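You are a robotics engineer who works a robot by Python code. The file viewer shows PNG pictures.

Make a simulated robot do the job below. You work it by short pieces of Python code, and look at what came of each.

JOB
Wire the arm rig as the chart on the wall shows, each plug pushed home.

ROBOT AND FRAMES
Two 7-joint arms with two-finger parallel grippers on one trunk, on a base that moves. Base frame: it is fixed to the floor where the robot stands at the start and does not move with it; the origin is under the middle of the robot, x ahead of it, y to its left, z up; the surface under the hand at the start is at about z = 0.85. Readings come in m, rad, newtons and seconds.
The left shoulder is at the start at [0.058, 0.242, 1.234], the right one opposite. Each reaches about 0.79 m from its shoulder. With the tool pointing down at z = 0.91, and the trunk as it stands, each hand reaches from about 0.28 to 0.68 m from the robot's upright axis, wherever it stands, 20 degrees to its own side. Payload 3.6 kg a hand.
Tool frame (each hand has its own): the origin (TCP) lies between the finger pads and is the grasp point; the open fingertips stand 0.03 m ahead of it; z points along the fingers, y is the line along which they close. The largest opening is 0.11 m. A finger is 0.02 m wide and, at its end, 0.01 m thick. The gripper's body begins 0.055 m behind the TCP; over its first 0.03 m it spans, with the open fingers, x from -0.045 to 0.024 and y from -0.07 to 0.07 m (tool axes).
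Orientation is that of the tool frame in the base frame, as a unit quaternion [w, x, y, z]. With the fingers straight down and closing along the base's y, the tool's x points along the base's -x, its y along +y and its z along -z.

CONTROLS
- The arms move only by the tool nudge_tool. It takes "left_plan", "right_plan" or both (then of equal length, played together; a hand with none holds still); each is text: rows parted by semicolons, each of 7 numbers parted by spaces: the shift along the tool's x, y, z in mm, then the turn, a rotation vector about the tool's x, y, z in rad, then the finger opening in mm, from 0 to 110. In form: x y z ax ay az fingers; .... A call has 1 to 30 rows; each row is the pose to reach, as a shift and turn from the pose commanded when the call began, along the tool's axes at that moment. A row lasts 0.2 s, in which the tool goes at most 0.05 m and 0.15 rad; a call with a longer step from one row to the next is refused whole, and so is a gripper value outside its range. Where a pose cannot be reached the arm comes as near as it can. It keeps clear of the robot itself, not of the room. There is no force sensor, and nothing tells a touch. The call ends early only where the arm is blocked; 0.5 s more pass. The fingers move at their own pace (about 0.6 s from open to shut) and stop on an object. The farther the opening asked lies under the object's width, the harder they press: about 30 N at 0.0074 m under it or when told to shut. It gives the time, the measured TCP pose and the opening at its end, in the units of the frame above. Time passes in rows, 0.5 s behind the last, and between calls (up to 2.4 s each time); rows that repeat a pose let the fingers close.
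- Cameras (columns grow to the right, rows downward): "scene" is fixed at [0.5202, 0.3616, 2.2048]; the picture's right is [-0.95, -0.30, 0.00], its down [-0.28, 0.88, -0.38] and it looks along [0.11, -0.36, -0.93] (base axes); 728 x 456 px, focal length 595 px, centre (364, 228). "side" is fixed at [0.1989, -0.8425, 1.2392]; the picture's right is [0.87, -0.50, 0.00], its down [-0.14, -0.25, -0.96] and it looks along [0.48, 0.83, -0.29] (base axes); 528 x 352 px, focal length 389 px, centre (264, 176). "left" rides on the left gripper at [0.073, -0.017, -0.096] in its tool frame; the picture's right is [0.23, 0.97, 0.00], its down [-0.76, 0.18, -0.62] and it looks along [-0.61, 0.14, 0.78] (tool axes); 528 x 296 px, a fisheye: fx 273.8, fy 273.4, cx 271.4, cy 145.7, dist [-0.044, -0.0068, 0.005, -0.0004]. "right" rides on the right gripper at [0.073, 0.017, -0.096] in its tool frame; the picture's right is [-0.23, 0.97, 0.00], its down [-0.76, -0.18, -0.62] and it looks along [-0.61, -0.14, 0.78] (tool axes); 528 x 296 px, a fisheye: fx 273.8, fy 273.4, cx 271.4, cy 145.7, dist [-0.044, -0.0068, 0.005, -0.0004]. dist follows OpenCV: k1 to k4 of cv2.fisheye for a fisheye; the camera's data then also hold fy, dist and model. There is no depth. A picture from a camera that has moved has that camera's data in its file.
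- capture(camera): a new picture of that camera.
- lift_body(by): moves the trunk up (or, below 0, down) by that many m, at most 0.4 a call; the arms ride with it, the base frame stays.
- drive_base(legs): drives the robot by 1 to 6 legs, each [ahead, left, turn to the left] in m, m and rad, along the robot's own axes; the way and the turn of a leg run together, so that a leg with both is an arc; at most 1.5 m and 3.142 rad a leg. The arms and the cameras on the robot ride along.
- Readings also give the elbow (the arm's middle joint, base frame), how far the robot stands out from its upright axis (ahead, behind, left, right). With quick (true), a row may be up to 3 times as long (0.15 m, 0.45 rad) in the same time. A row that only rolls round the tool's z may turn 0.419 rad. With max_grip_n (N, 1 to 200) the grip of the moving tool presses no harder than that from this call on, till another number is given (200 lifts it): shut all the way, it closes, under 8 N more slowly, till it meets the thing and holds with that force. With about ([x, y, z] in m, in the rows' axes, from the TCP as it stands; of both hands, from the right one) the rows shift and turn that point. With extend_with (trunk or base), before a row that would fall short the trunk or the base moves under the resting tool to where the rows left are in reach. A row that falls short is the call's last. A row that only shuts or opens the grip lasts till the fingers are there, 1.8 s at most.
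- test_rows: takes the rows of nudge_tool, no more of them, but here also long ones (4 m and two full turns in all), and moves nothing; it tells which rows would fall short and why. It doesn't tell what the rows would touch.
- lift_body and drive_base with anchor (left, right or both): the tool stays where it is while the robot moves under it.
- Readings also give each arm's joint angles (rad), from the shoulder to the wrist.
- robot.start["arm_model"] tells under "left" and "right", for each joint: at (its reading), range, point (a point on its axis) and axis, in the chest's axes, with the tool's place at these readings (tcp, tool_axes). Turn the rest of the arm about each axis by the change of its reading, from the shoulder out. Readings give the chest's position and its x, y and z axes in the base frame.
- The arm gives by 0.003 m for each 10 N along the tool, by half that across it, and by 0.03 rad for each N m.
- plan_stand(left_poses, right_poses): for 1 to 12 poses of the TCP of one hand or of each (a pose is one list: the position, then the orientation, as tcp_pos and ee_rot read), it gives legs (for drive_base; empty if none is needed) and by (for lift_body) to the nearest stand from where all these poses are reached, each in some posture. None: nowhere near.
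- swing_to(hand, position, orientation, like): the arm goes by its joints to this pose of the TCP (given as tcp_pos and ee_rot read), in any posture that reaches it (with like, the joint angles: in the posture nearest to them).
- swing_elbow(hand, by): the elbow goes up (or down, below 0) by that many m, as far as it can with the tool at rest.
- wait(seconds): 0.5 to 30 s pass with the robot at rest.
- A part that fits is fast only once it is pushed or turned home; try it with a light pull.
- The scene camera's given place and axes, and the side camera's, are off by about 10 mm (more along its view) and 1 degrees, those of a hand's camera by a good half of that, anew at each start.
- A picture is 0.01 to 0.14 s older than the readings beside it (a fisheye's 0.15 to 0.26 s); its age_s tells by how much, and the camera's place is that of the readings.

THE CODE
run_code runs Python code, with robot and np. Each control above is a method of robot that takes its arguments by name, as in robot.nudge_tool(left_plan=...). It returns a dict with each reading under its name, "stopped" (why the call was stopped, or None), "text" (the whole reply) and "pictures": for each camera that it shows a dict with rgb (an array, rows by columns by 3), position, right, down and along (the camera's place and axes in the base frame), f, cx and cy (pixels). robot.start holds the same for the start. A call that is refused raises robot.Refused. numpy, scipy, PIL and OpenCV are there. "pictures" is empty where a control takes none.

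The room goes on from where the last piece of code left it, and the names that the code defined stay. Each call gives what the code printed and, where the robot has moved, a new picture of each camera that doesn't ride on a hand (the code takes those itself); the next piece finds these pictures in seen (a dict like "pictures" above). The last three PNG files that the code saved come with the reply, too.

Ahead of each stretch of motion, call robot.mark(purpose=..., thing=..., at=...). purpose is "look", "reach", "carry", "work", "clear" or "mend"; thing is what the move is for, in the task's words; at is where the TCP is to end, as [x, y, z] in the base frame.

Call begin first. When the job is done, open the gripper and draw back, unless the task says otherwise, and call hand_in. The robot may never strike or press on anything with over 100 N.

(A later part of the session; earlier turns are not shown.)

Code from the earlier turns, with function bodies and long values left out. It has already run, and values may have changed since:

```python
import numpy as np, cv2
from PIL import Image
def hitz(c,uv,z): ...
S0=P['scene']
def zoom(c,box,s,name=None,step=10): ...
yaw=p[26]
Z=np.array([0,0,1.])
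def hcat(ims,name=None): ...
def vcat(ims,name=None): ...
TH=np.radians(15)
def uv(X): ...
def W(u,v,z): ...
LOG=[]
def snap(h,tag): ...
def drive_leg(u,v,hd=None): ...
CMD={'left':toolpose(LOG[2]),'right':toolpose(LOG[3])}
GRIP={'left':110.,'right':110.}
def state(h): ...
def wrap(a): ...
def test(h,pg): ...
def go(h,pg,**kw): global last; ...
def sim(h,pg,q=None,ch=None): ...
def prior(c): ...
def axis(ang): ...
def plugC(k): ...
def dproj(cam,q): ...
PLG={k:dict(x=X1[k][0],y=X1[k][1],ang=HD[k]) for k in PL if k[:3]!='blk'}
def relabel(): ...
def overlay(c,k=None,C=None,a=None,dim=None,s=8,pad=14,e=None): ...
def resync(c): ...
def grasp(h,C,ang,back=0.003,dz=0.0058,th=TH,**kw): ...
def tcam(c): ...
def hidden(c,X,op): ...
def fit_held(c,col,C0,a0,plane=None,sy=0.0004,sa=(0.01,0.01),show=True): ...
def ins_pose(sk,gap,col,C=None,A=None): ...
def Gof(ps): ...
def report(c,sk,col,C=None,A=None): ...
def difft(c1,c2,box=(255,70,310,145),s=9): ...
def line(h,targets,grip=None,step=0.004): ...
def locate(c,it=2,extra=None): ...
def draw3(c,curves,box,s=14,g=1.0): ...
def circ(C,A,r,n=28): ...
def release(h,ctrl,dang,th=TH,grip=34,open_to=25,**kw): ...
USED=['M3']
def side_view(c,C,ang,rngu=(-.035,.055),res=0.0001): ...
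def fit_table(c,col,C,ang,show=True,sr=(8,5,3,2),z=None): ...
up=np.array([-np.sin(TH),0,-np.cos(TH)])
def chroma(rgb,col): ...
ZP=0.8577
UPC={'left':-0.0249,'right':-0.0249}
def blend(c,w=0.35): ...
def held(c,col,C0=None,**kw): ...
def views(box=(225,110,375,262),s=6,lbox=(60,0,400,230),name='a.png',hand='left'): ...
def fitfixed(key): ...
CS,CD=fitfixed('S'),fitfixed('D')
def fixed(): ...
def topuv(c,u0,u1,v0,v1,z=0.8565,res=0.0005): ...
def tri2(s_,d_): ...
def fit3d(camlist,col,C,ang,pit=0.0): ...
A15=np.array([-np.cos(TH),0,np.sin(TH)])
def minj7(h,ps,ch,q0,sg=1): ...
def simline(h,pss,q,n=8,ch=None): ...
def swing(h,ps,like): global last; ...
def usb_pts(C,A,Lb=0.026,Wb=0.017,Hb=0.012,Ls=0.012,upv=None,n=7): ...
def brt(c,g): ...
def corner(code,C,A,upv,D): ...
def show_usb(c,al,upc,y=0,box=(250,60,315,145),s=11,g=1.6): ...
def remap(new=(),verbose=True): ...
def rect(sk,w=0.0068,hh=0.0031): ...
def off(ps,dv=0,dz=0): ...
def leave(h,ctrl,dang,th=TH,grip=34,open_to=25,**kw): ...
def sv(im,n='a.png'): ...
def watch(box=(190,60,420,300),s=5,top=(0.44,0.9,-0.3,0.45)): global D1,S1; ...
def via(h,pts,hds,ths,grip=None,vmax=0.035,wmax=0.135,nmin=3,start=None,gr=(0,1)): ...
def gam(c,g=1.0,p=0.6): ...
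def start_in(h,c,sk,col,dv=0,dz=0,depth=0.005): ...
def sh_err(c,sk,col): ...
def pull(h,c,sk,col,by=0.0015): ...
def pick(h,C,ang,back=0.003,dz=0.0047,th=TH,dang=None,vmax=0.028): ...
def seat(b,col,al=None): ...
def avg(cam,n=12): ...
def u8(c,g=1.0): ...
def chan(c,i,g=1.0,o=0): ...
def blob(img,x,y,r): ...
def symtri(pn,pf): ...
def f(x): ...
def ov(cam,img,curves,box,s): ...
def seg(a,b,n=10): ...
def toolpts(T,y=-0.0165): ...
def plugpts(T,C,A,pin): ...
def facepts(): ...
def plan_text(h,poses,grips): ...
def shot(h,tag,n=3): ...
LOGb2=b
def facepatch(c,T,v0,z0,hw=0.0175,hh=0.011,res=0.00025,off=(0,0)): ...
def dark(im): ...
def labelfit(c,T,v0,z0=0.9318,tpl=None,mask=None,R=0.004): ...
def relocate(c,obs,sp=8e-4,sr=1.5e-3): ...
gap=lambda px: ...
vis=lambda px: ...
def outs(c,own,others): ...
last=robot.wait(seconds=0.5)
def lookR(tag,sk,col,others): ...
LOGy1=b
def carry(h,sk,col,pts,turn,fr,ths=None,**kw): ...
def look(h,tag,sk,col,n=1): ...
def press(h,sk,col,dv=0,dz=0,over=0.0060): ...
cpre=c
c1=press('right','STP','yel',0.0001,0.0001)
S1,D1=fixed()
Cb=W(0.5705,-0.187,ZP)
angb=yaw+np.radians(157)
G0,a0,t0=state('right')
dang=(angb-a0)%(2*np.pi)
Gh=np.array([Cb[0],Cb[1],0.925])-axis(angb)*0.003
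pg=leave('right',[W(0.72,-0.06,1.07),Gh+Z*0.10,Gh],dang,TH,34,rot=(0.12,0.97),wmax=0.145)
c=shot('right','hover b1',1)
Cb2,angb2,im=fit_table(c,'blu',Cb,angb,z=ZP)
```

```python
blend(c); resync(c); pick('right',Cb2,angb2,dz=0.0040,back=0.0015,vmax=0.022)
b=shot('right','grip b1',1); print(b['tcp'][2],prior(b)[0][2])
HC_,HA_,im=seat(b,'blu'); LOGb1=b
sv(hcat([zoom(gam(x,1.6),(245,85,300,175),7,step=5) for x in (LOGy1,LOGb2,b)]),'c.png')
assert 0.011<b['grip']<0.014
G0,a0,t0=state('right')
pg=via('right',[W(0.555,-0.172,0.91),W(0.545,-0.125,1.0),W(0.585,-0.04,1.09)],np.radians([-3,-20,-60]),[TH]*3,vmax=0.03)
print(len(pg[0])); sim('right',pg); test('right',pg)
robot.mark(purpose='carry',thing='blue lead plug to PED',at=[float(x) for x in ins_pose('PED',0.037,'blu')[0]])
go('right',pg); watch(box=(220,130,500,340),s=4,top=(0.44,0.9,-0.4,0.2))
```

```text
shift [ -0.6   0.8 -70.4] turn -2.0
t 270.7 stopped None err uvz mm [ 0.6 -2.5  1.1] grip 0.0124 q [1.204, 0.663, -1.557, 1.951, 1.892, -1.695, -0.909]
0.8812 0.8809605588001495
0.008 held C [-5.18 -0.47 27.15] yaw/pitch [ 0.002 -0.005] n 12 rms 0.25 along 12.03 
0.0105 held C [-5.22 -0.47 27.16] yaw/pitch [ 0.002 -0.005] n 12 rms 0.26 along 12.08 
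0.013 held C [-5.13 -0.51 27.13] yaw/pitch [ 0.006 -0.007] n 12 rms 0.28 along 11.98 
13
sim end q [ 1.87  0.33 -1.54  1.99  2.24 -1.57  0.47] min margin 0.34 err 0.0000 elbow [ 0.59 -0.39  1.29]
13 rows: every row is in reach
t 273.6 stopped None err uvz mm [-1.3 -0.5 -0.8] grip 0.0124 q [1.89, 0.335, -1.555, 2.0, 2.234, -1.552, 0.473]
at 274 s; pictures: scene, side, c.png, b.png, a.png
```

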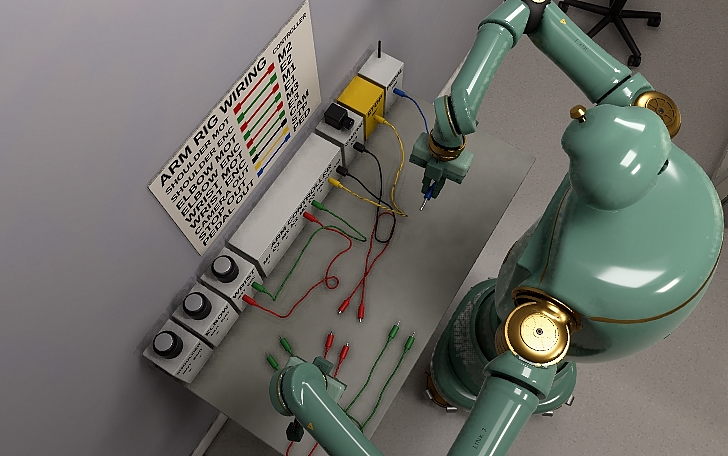

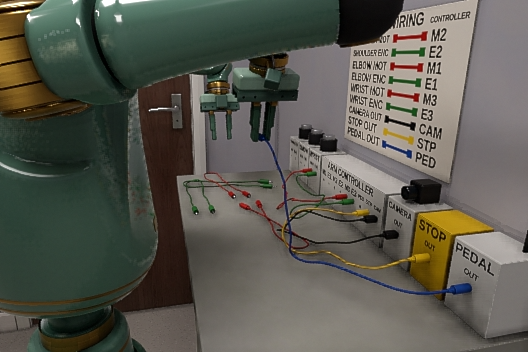

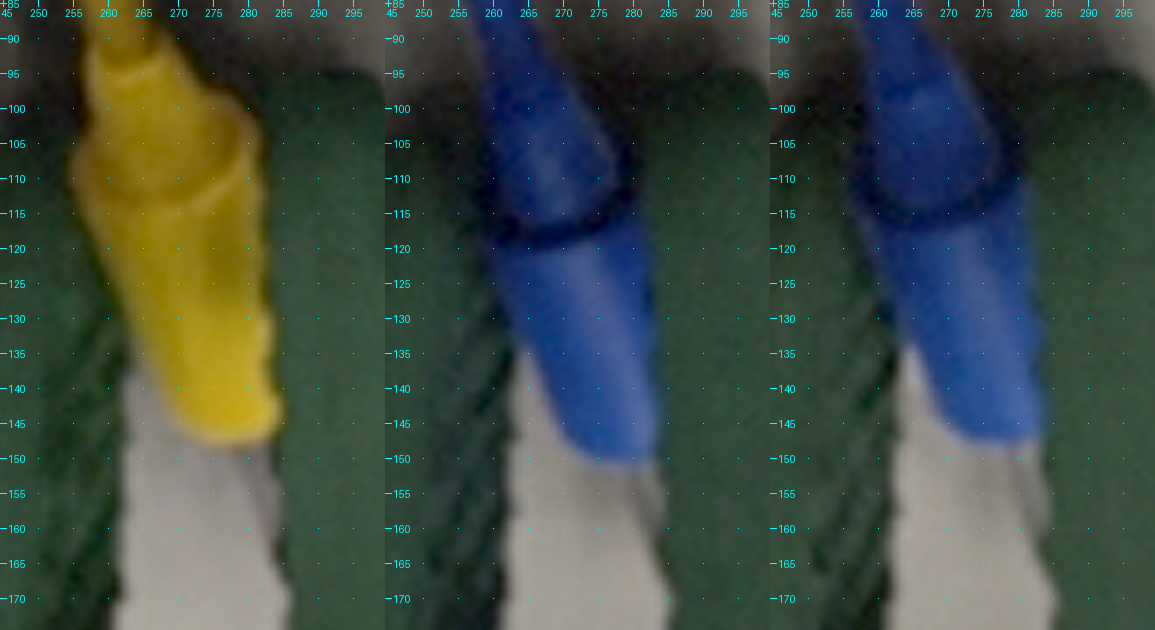

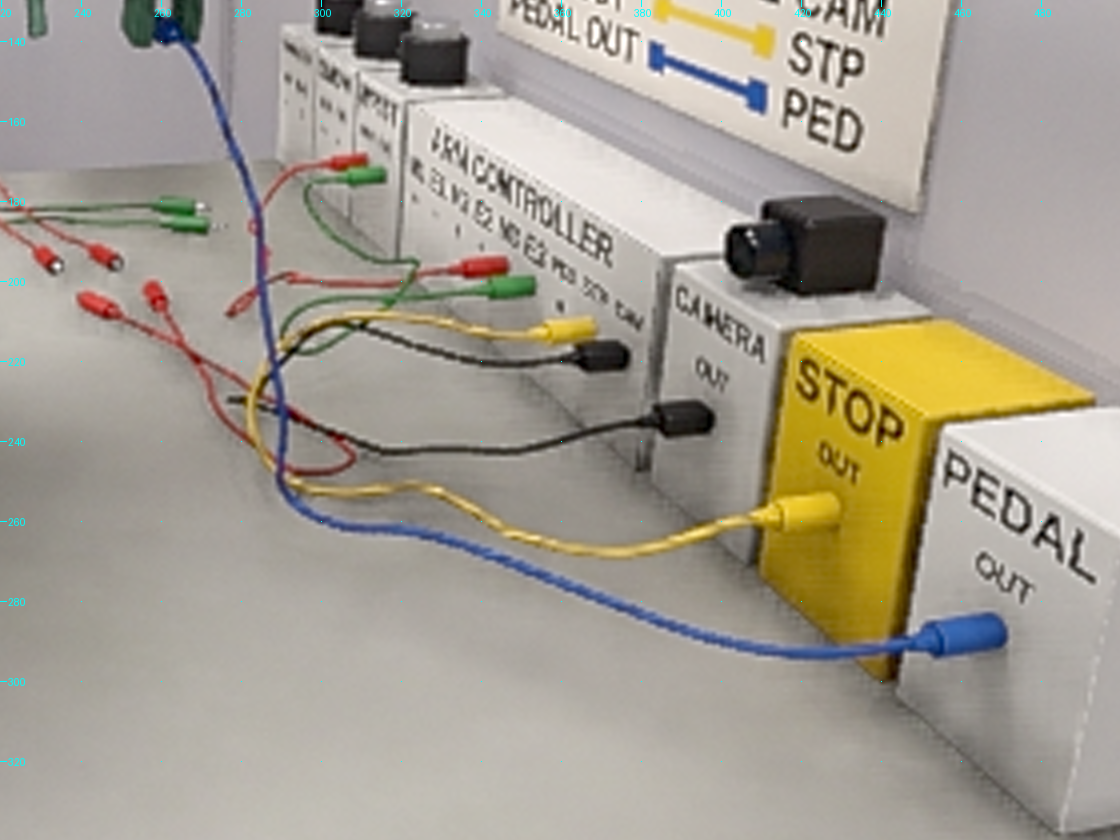

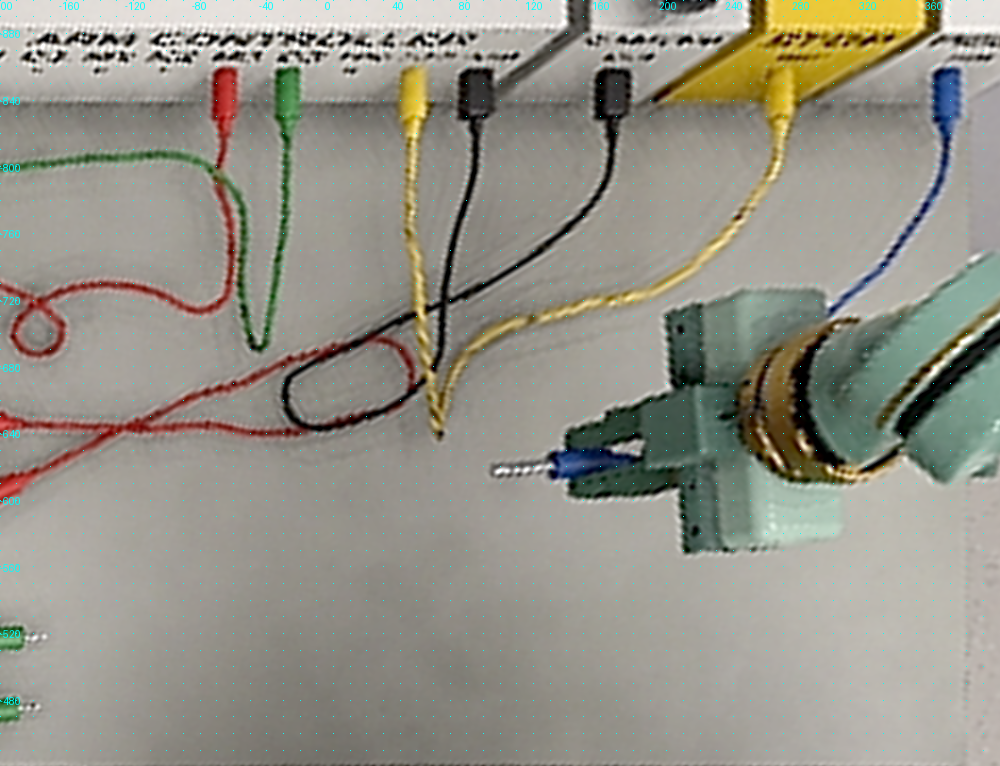

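```python
HA=A15; HC=A15*0.0121+up*UPC['right']
G0,a0,t0=state('right')
pg=carry('right','PED','blu',[W(0.67,0.01,1.105),W(0.745,0.022,1.045),W(0.768,0.013,0.96)],wrap(yaw-a0),[0.35,0.8,1.0],vmax=0.03)
go('right',pg)
c=look('right','pre PED','PED','blu'); print('prior',(uv(prior(c)[0]-CMD['right'][0])*1e3).round(1))
sv(vcat([Image.fromarray(gam(c,1.2,0.8)['rgb']).resize((1056,592),Image.BICUBIC),hcat([zoom(gam(x,1.8),(245,85,300,175),6,step=5) for x in (LOGb1,c)])]),'c.png')
watch(box=(220,130,500,340),s=4,top=(0.44,0.9,-0.4,0.2))
```

```text
19 rows; lowest 0.909
sim end q [ 1.6  -0.17 -1.89  0.99  1.82 -1.39  1.64] min margin 0.23 err 0.0000 elbow [ 0.59 -0.23  1.2 ]
19 rows: every row is in reach
t 277.8 stopped None err uvz mm [-0.5 -0.3 -0.3] grip 0.0124 q [1.7, -0.202, -2.065, 1.009, 1.943, -1.26, 1.616]
located on ['E1', 'lE1', 'M2', 'lM2', 'E2', 't5'] max res 0.29 shift [-0.4 -0.5  0.4]
shoulder-socket uvz mm [-37.8   -0.18   0.67] tip [-7.8  -0.13  0.83] axis [1.    0.002 0.005] | vs cmd [-0.9 -0.2  0.5]
prior [-0.6  0.3  0.1]
at 278 s; pictures: scene, side, c.png, b.png, a.png
```

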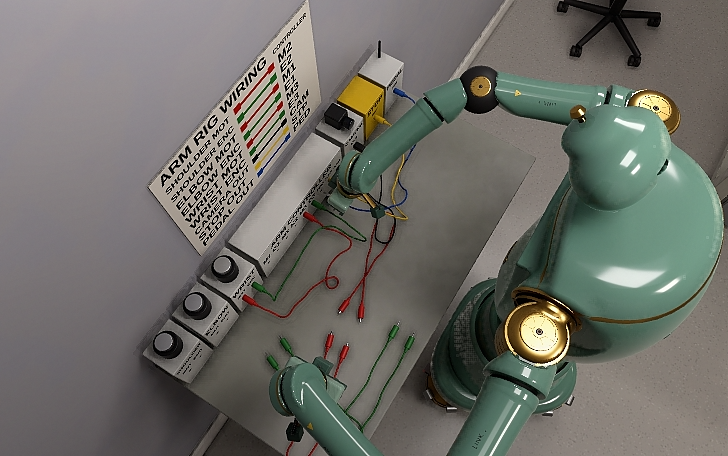

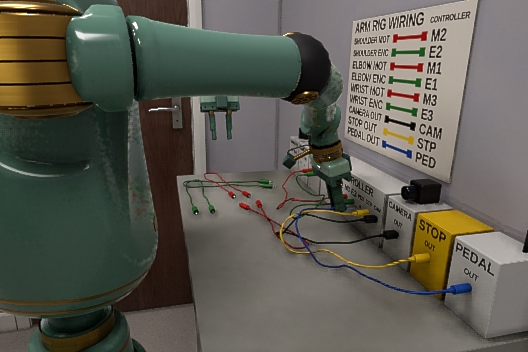

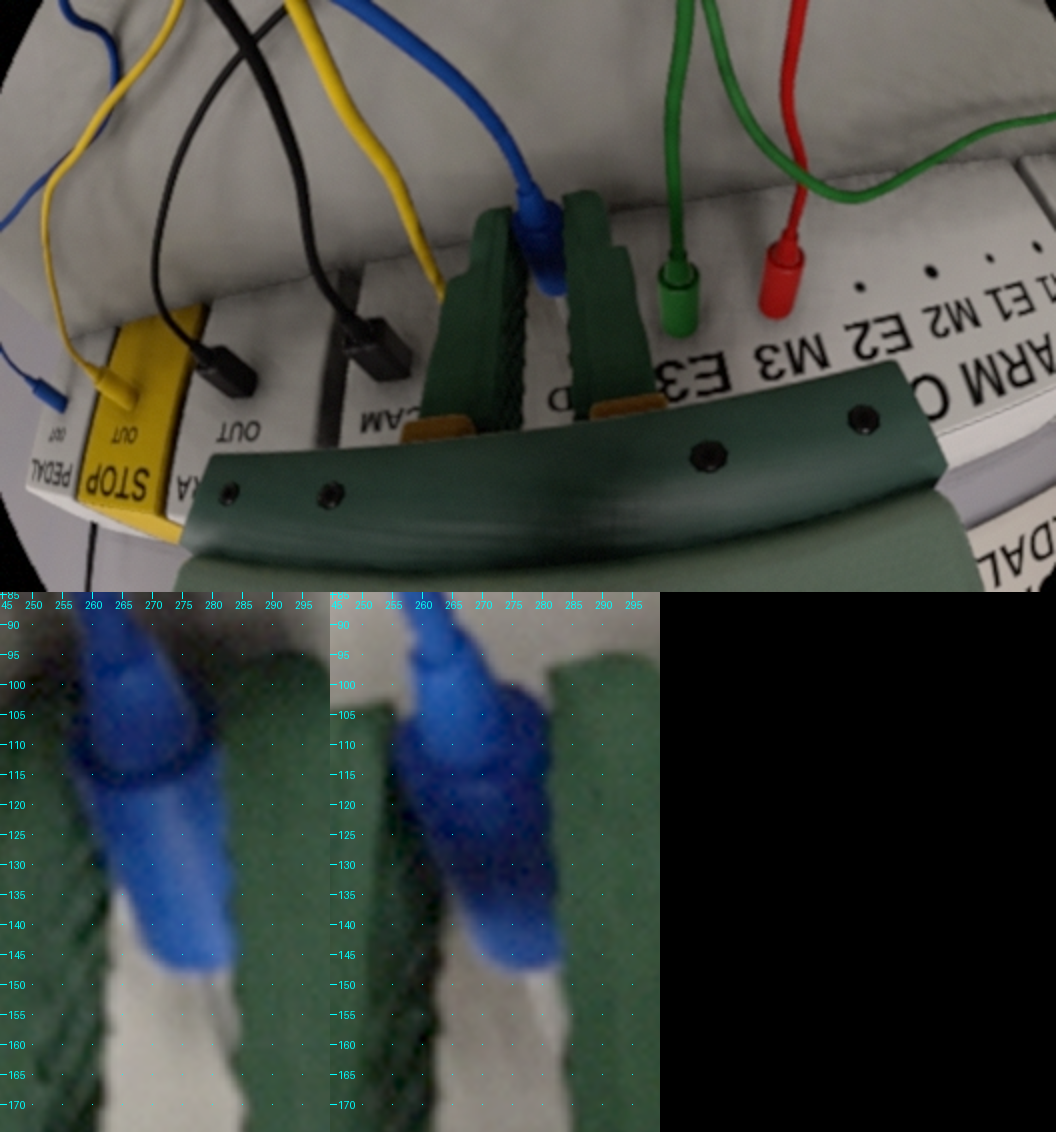

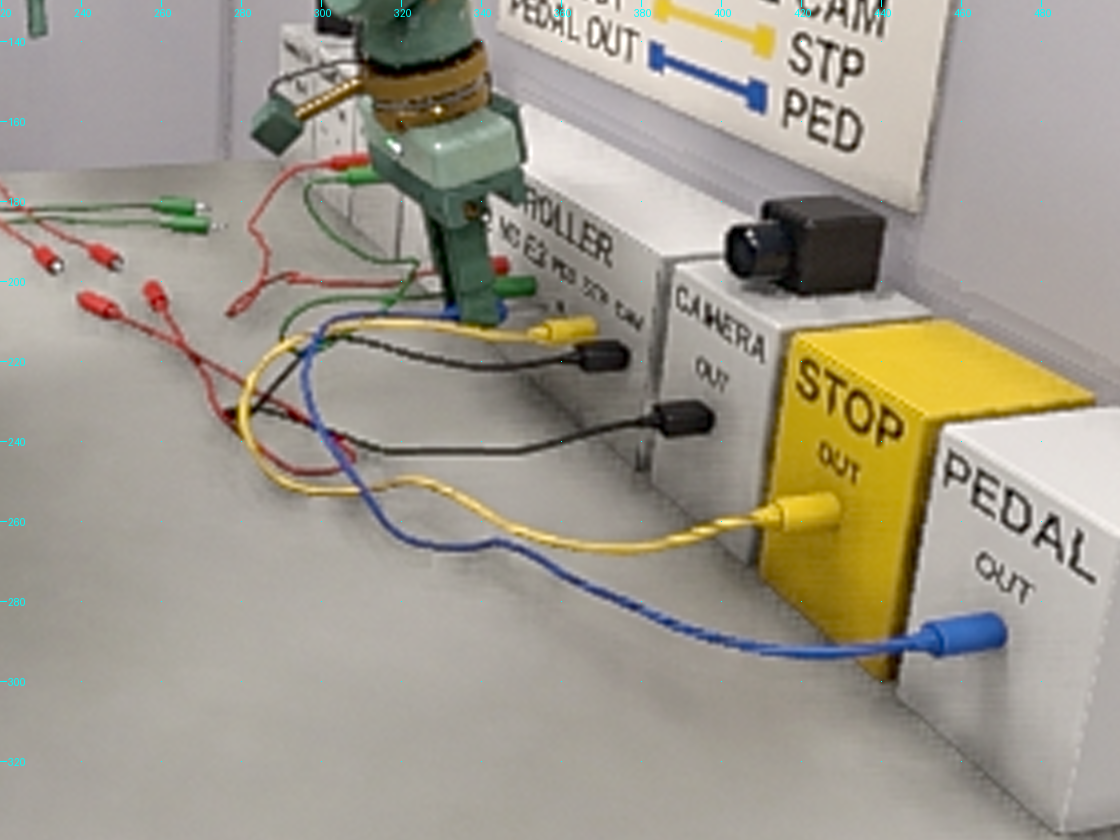

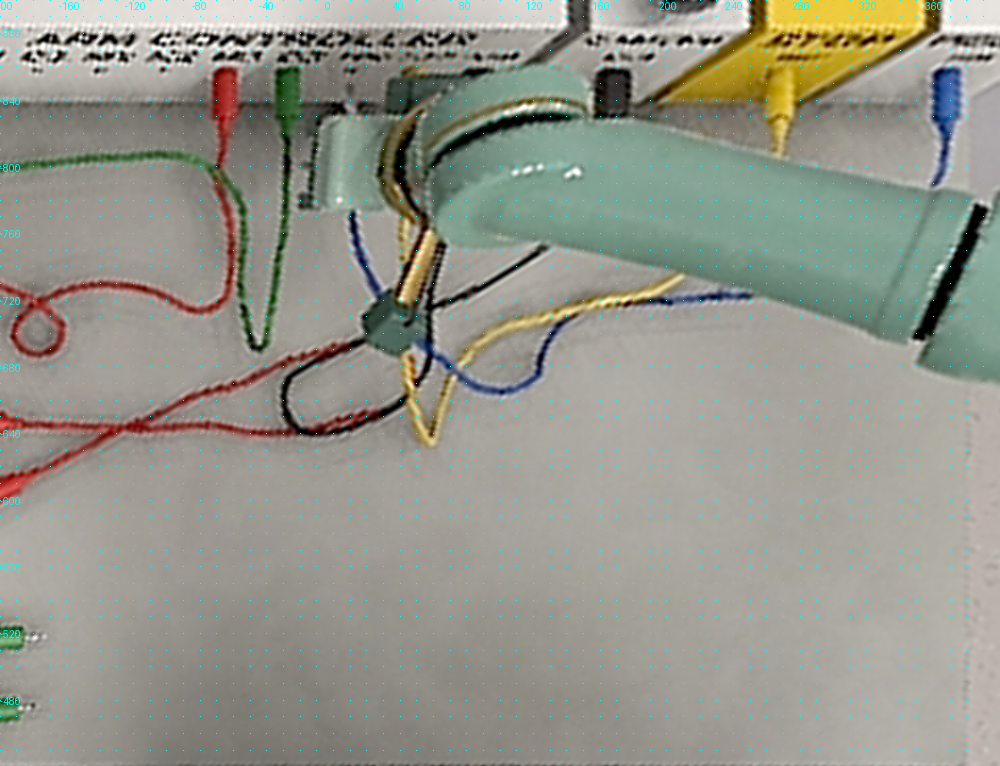

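```python
cpre=c; c=start_in('right',c,'PED','blu',dv=0.0002,dz=0.0001,depth=0.0065)
sv(hcat([zoom(gam(x,2.0),(245,85,300,175),7,step=5) for x in (cpre,c)]),'a.png')
```

```text
t 279.1 stopped None err uvz mm [-1.7 -1.1  0.8] grip 0.0124 q [1.669, -0.223, -2.046, 0.908, 1.96, -1.278, 1.546]
located on ['E1', 'M2', 'lM2', 'E2', 'lE2', 't5'] max res 0.31 shift [-1.  -0.  -0.5]
shoulder-socket uvz mm [-25.89   0.06   0.23] tip [4.11 0.06 0.33] axis [ 1.    -0.     0.003] | vs cmd [-2.5 -0.1  0.1]
at 279 s; pictures: scene, side, a.png
```

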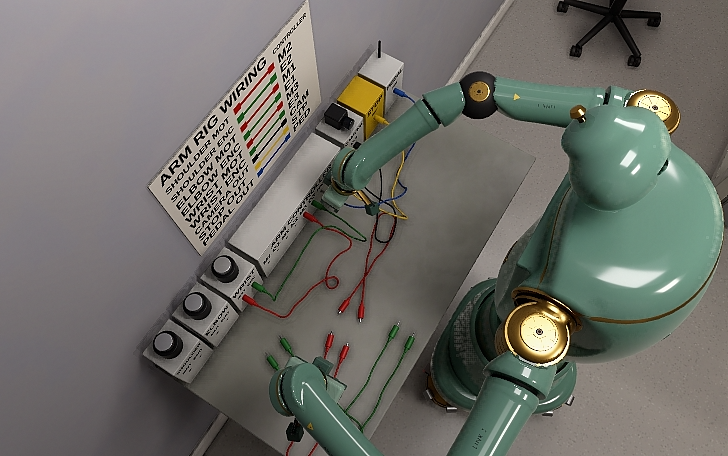

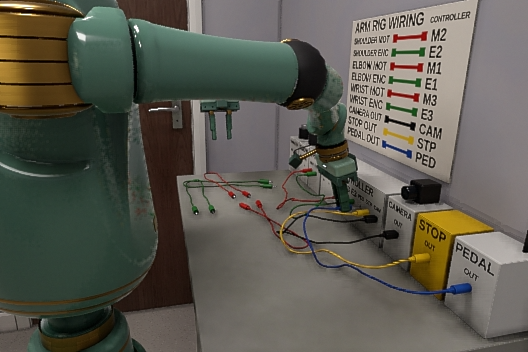

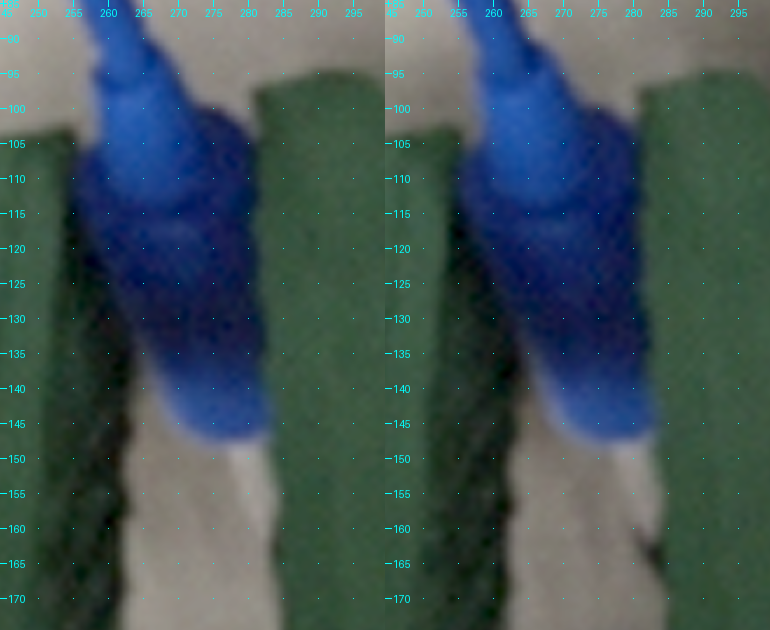

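```python
c1=press('right','PED','blu',0.0002,0.0001,over=0.0065)
if sh_err(c1,'PED','blu')[0]>-1.0:
    c2=pull('right',c1,'PED','blu')
    sv(hcat([zoom(gam(x,2.0),(245,85,300,175),7,step=5) for x in (c,c1,c2)]),'a.png')
```

```text
t 281.0 stopped None err uvz mm [-6.2 -0.5  0.7] grip 0.0124 q [1.587, -0.314, -1.988, 0.609, 2.007, -1.34, 1.358]
located on ['E1', 'M2', 'lM2', 'E2', 'lE2', 't4'] max res 0.43 shift [ 0.7  0.3 -0.4]
shoulder-socket uvz mm [0.5  0.44 0.01] tip [30.5   0.43 -0.35] axis [ 1.    -0.001 -0.012] | vs cmd [-5.7  0.4  0.2]
t 281.9 stopped None err uvz mm [ 1.8 -0.1 -1.2] grip 0.0124 q [1.606, -0.288, -1.998, 0.684, 1.983, -1.321, 1.403]
located on ['E1', 'M2', 'lM2', 'E2', 'lE2', 't4'] max res 0.38 shift [0.5 0.2 0.8]
shoulder-socket uvz mm [ 0.89  0.47 -0.18] tip [30.89  0.49 -0.16] axis [1.    0.001 0.001] | vs cmd [ 1.6  0.4 -0.3]
at 282 s; pictures: scene, side, a.png
```

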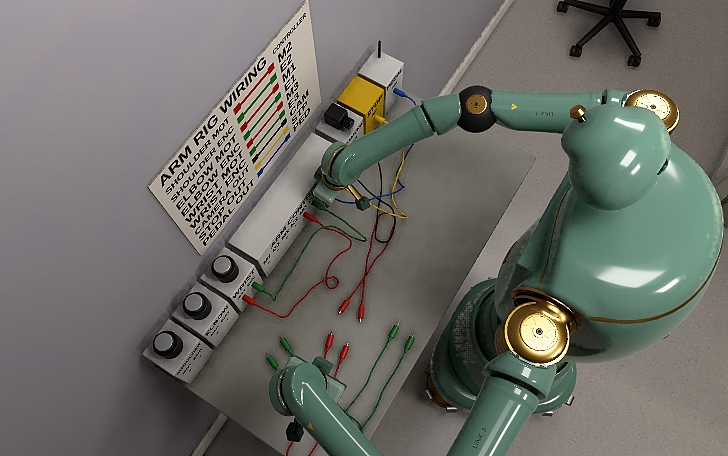

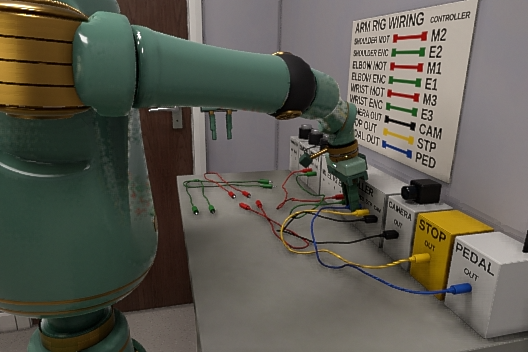

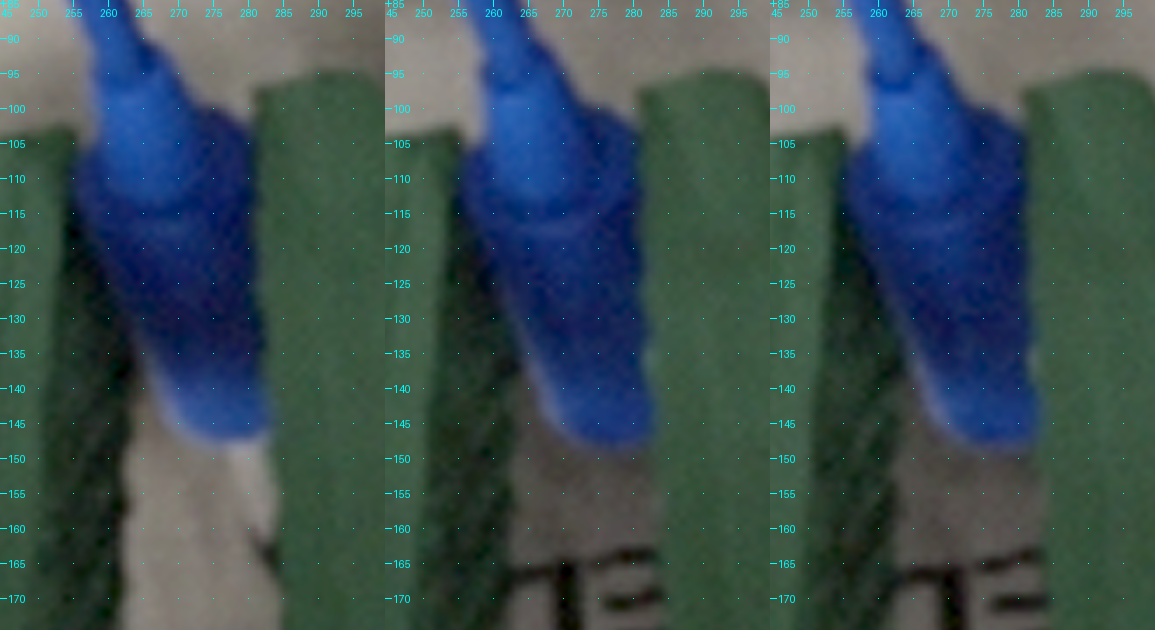

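```python
USED.append('PED')
print(last['text'][:1500])
print('door foot',uv(hitz(CD,(185,303),0)),uv(hitz(CD,(160,304),0)))
for k in ('redA1','redA2','grnA1','grnA2','grnB1','grnB2'): print(k,uv(plugC(k)),np.degrees(wrap(PLG[k]['ang']-yaw)).round(1))
```

```text
t: 281.9
left_tcp_pos: [0.6547, 0.2276, 1.0322]
left_ee_rot: [0.084, 0.776, 0.616, -0.102]
left_grip_width: 0.0334
left_joint angles: [1.672, 1.677, -1.613, 1.936, 2.344, -1.737, -0.764]
left_elbow: [0.4026, 0.3932, 1.2301]
right_tcp_pos: [0.7902, -0.202, 0.9336]
right_ee_rot: [0.129, 0.129, 0.983, -0.019]
right_grip_width: 0.0124
right_joint angles: [1.606, -0.288, -1.998, 0.684, 1.983, -1.321, 1.403]
right_elbow: [0.5091, -0.3417, 1.1987]
right joints allow a turn about the tool's z of: [1.745, -4.363]
trunk travel left (down, up): [-0.346, 0.417]
robot x, y, heading: [0.2062, -0.1269, -0.261]
stands out: [0.612, 0.316, 0.617, 0.308]
chest position: [0.2442, -0.1373, 1.2342]
chest axes: [[0.9603, -0.2567, -0.109], [0.2582, 0.9661, -0.0001], [0.1053, -0.028, 0.994]]
door foot [0.467  1.0505 0.    ] [0.3402 1.0711 0.    ]
redA1 [0.6294 0.2956 0.8565] -72.8
redA2 [0.5874 0.3001 0.8565] -80.7
grnA1 [0.7115 0.4027 0.8565] -18.8
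grnA2 [0.7094 0.355  0.8565] -22.7
grnB1 [0.5175 0.2005 0.8565] -85.0
grnB2 [0.4743 0.2031 0.8565] -83.0
at 282 s; pictures: none, as the robot has not moved
```

```python
ims=[Image.fromarray(gam(x,1.3,0.7)['rgb']).resize((792,444),Image.BICUBIC) for x in (LOG[0],LOG[1],[x for x in LOG if x['tag']=='over left leads'][0],[x for x in LOG if x['tag']=='way g2'][0])]
sv(vcat([hcat(ims[:2]),hcat(ims[2:])]),'a.png')
S1,D1=fixed()
sv(hcat([topuv(S1,-0.2,0.75,-0.5,0.6,z=0.2,res=0.0016),topuv(dict(CS,rgb=S0['rgb']),-0.45,0.5,-0.5,0.6,z=0.2,res=0.0016)]),'b.png')
print(robot.start['text'][:1200])
```

```text
t: 0.0
left_tcp_pos: [0.462, 0.1038, 1.2631]
left_ee_rot: [0.0, 0.0, 1.0, 0.0]
left_grip_width: 0.1099
left_joint angles: [2.283, 0.419, -1.724, 1.501, 2.838, -2.115, 1.805]
left_elbow: [0.3036, 0.3434, 1.3999]
right_tcp_pos: [0.4074, -0.2695, 1.2135]
right_ee_rot: [0.0, -0.001, 1.0, -0.001]
right_grip_width: 0.11
right_joint angles: [2.183, 0.99, -1.632, 1.939, -1.995, 2.269, -2.974]
right_elbow: [0.2318, -0.4846, 1.3278]
trunk travel left (down, up): [-0.349, 0.414]
robot x, y, heading: [0.002, -0.001, -0.001]
stands out: [0.517, 0.27, 0.411, 0.553]
chest position: [0.0395, 0.0003, 1.2352]
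chest axes: [[0.9942, 0.0, -0.1077], [0.0, 1.0, 0.0001], [0.1077, -0.0001, 0.9942]]
at 282 s; pictures: a.png, b.png
```

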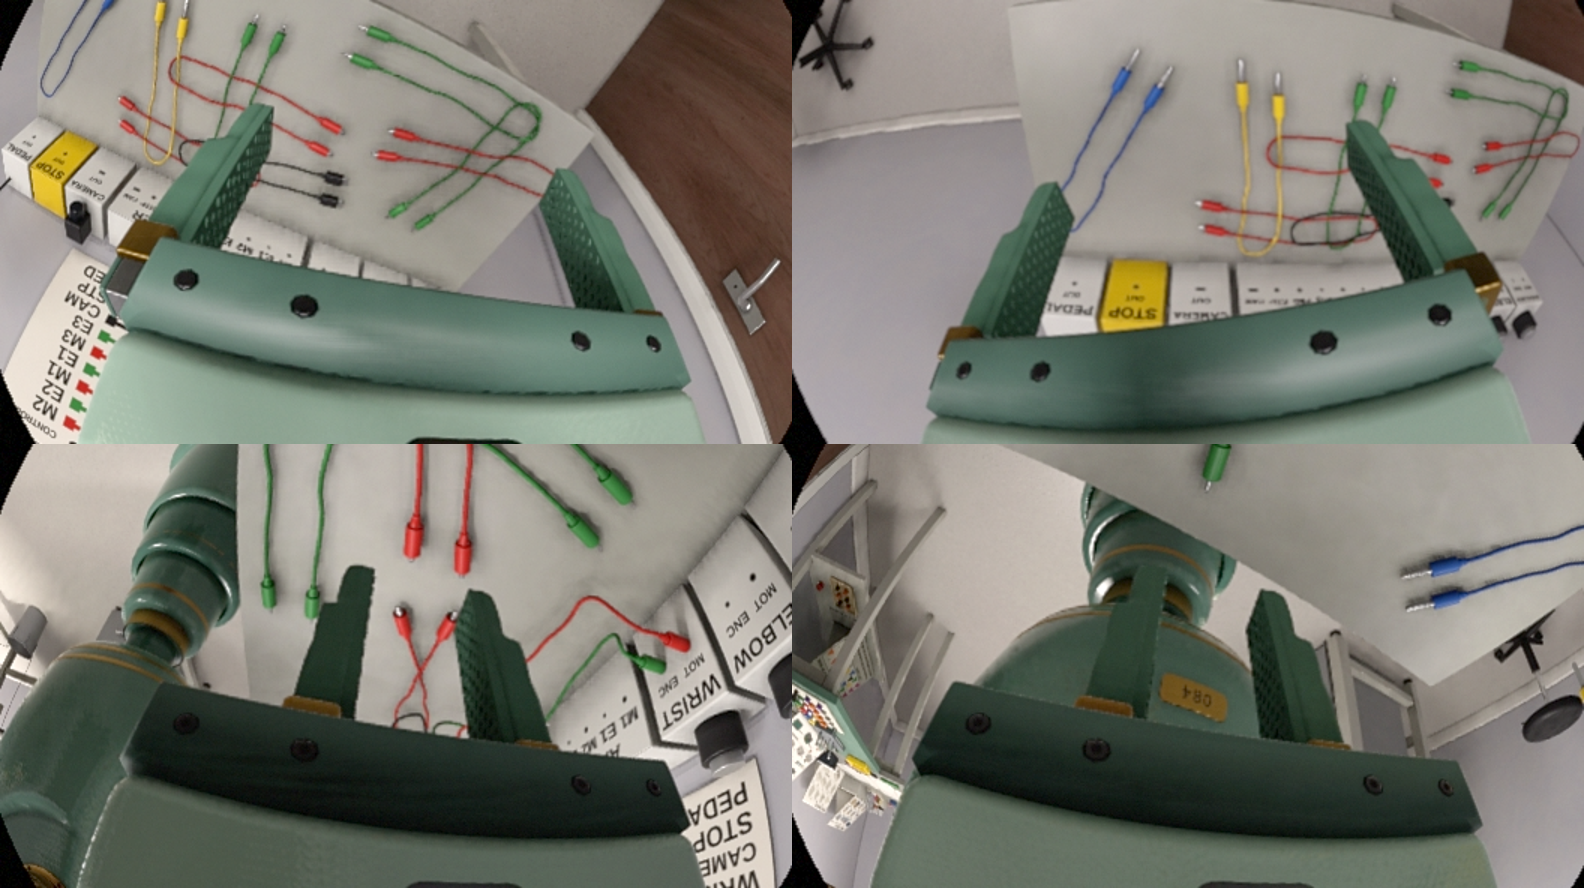

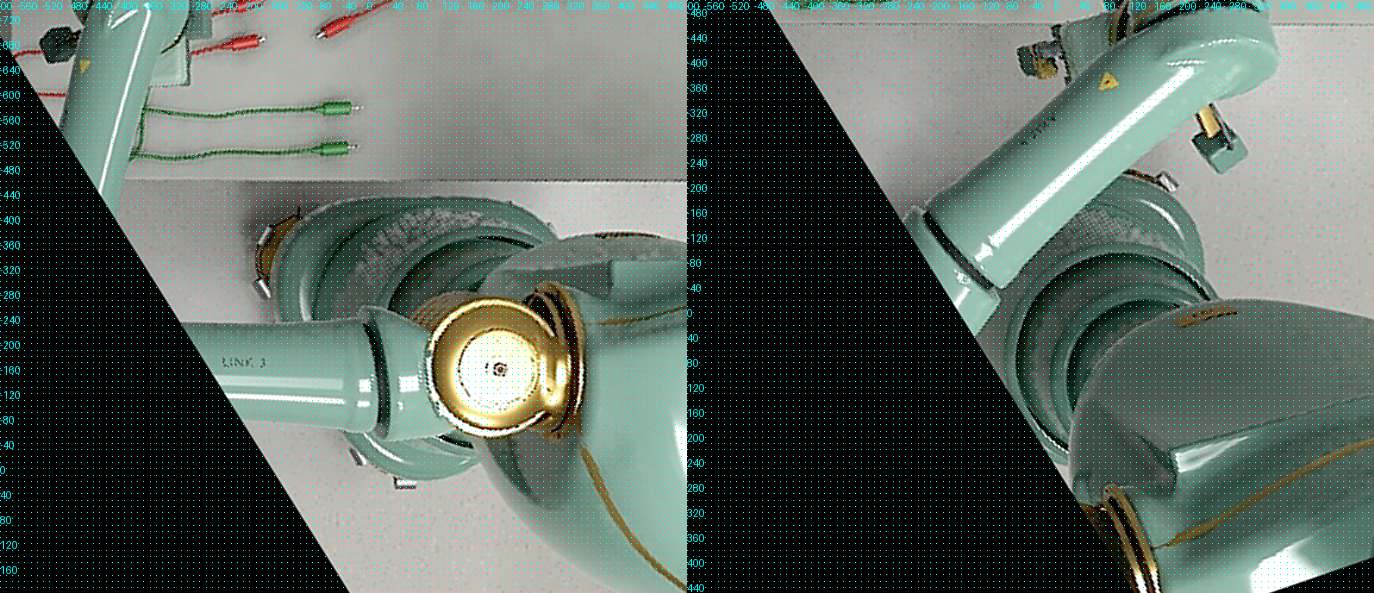

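```python
G0,a0,t0=state('right')
pg=leave('right',[W(0.72,0.0,1.04),W(0.648,-0.05,1.0)],np.radians(93),TH,34,rot=(0.15,1.0))
print(len(pg[0])); sim('right',pg); test('right',pg)
robot.mark(purpose='clear',thing='blue lead plug at PED',at=[float(x) for x in pg[0][-1][0]])
go('right',pg)
rr=shot('right','right group done',1); sv(Image.fromarray(gam(rr,1.2,0.8)['rgb']).resize((1056,592),Image.BICUBIC),'c.png')
leg=drive_leg(0.232,0.16); print(leg)
robot.mark(purpose='reach',thing='red lead plug for M1',at=[float(x) for x in W(0.647,0.21,ZP)])
last=robot.drive_base(legs=[leg]); print(last['stopped'],last['t'],uv(np.r_[last['robot x, y, heading'][:2],0]),np.degrees(last['robot x, y, heading'][2]-yaw))
c=snap('right','after drive'); c['used']=list(USED); c['T']=prior(c); locate(c); resync(c)
cl_=snap('left','after drive'); cl_['used']=list(USED); cl_['T']=prior(cl_); locate(cl_); resync(cl_)
print(uv(state('right')[0]),uv(state('left')[0]))
sv(vcat([Image.fromarray(gam(x,1.2,0.8)['rgb']).resize((1056,592),Image.BICUBIC) for x in (c,cl_)]),'b.png')
```

```text
18
sim end q [ 1.62  0.35 -1.58  1.82  2.01 -1.55  0.3 ] min margin 0.12 err 0.0000 elbow [ 0.59 -0.39  1.22]
18 rows: every row is in reach
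t 286.0 stopped None err uvz mm [ 0.9 -0.6 -0.3] grip 0.0334 q [1.74, 0.344, -1.709, 1.82, 2.04, -1.403, 0.234]
[0.0004031051585335299, 0.22908151673697205, -0.001677018961418253]
None 288.1 [0.2329 0.1529 0.    ] -0.19039278891273334
located on ['EM', 'EE', 'M1', 'lM1', 'E1', 'lE1', 'M2', 'lM2', 'E2', 'lE2', 't4', 't5', 't6'] max res 0.18 shift [-0.5  2.5  0.2]
located on ['SM', 'SE', 'EM', 'EE'] max res 0.40 shift [-0.5  1.  -0.3]
[0.6481 0.1728 1.    ] [0.5764 0.6069 1.0065]
at 288 s; pictures: scene, side, c.png, b.png
```

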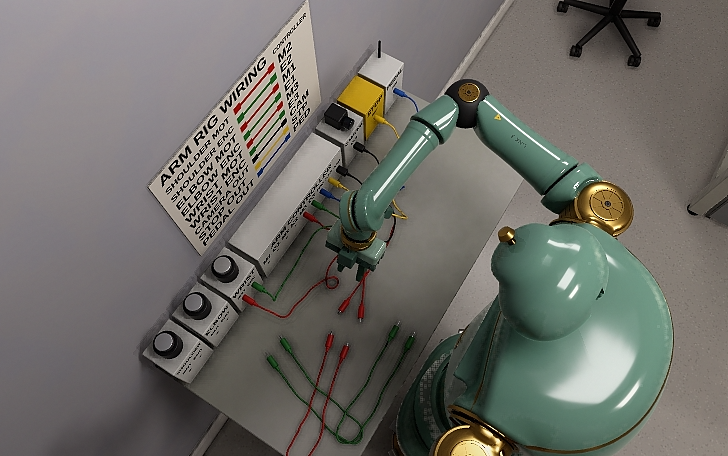

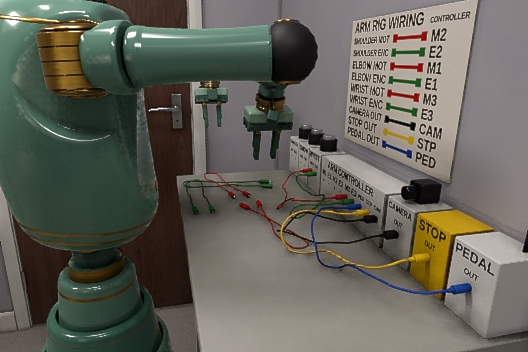

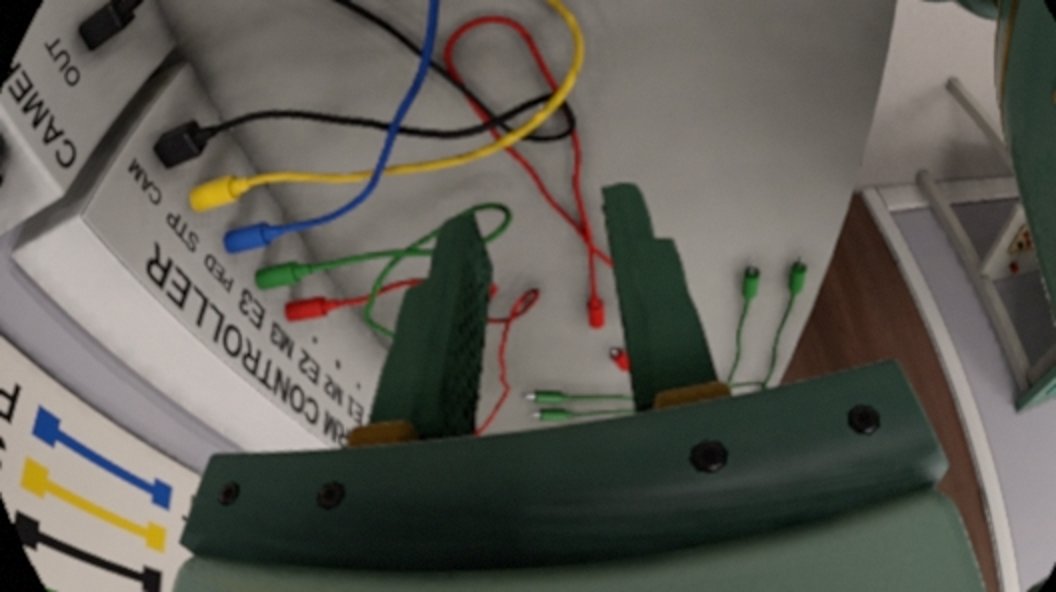

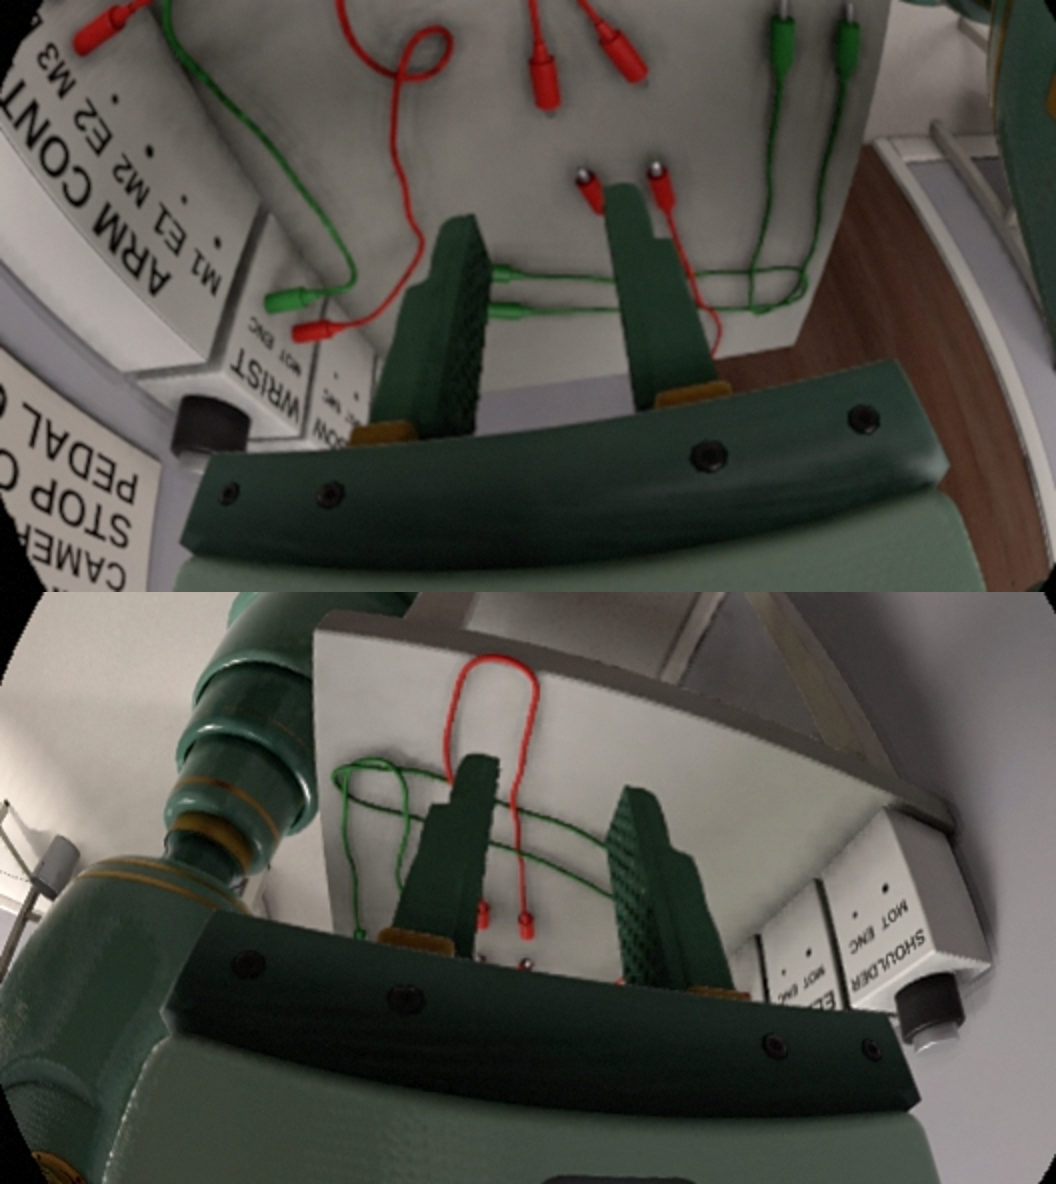

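```python
Lm=dict(cl_,rgb=np.mean([robot.capture(camera='left')['pictures']['left']['rgb'] for _ in range(8)],0).astype(np.uint8))
Rm_=dict(c,rgb=np.mean([robot.capture(camera='right')['pictures']['right']['rgb'] for _ in range(8)],0).astype(np.uint8))
Sm=u8(avg('scene',10))
sv(zoom(gam(Lm,1.3,0.8),(160,70,290,145),11,step=20),'a.png')
sv(hcat([zoom(gam(Rm_,1.5,0.8),(335,115,420,170),10,step=20),zoom(gam(LOG[0],1.5,0.8),(300,55,375,130),8,step=20)]),'b.png')
sv(topuv(Sm,0.44,0.66,0.34,0.54,res=0.0002),'c.png')
```

```text
at 288 s; pictures: a.png, b.png, c.png
```

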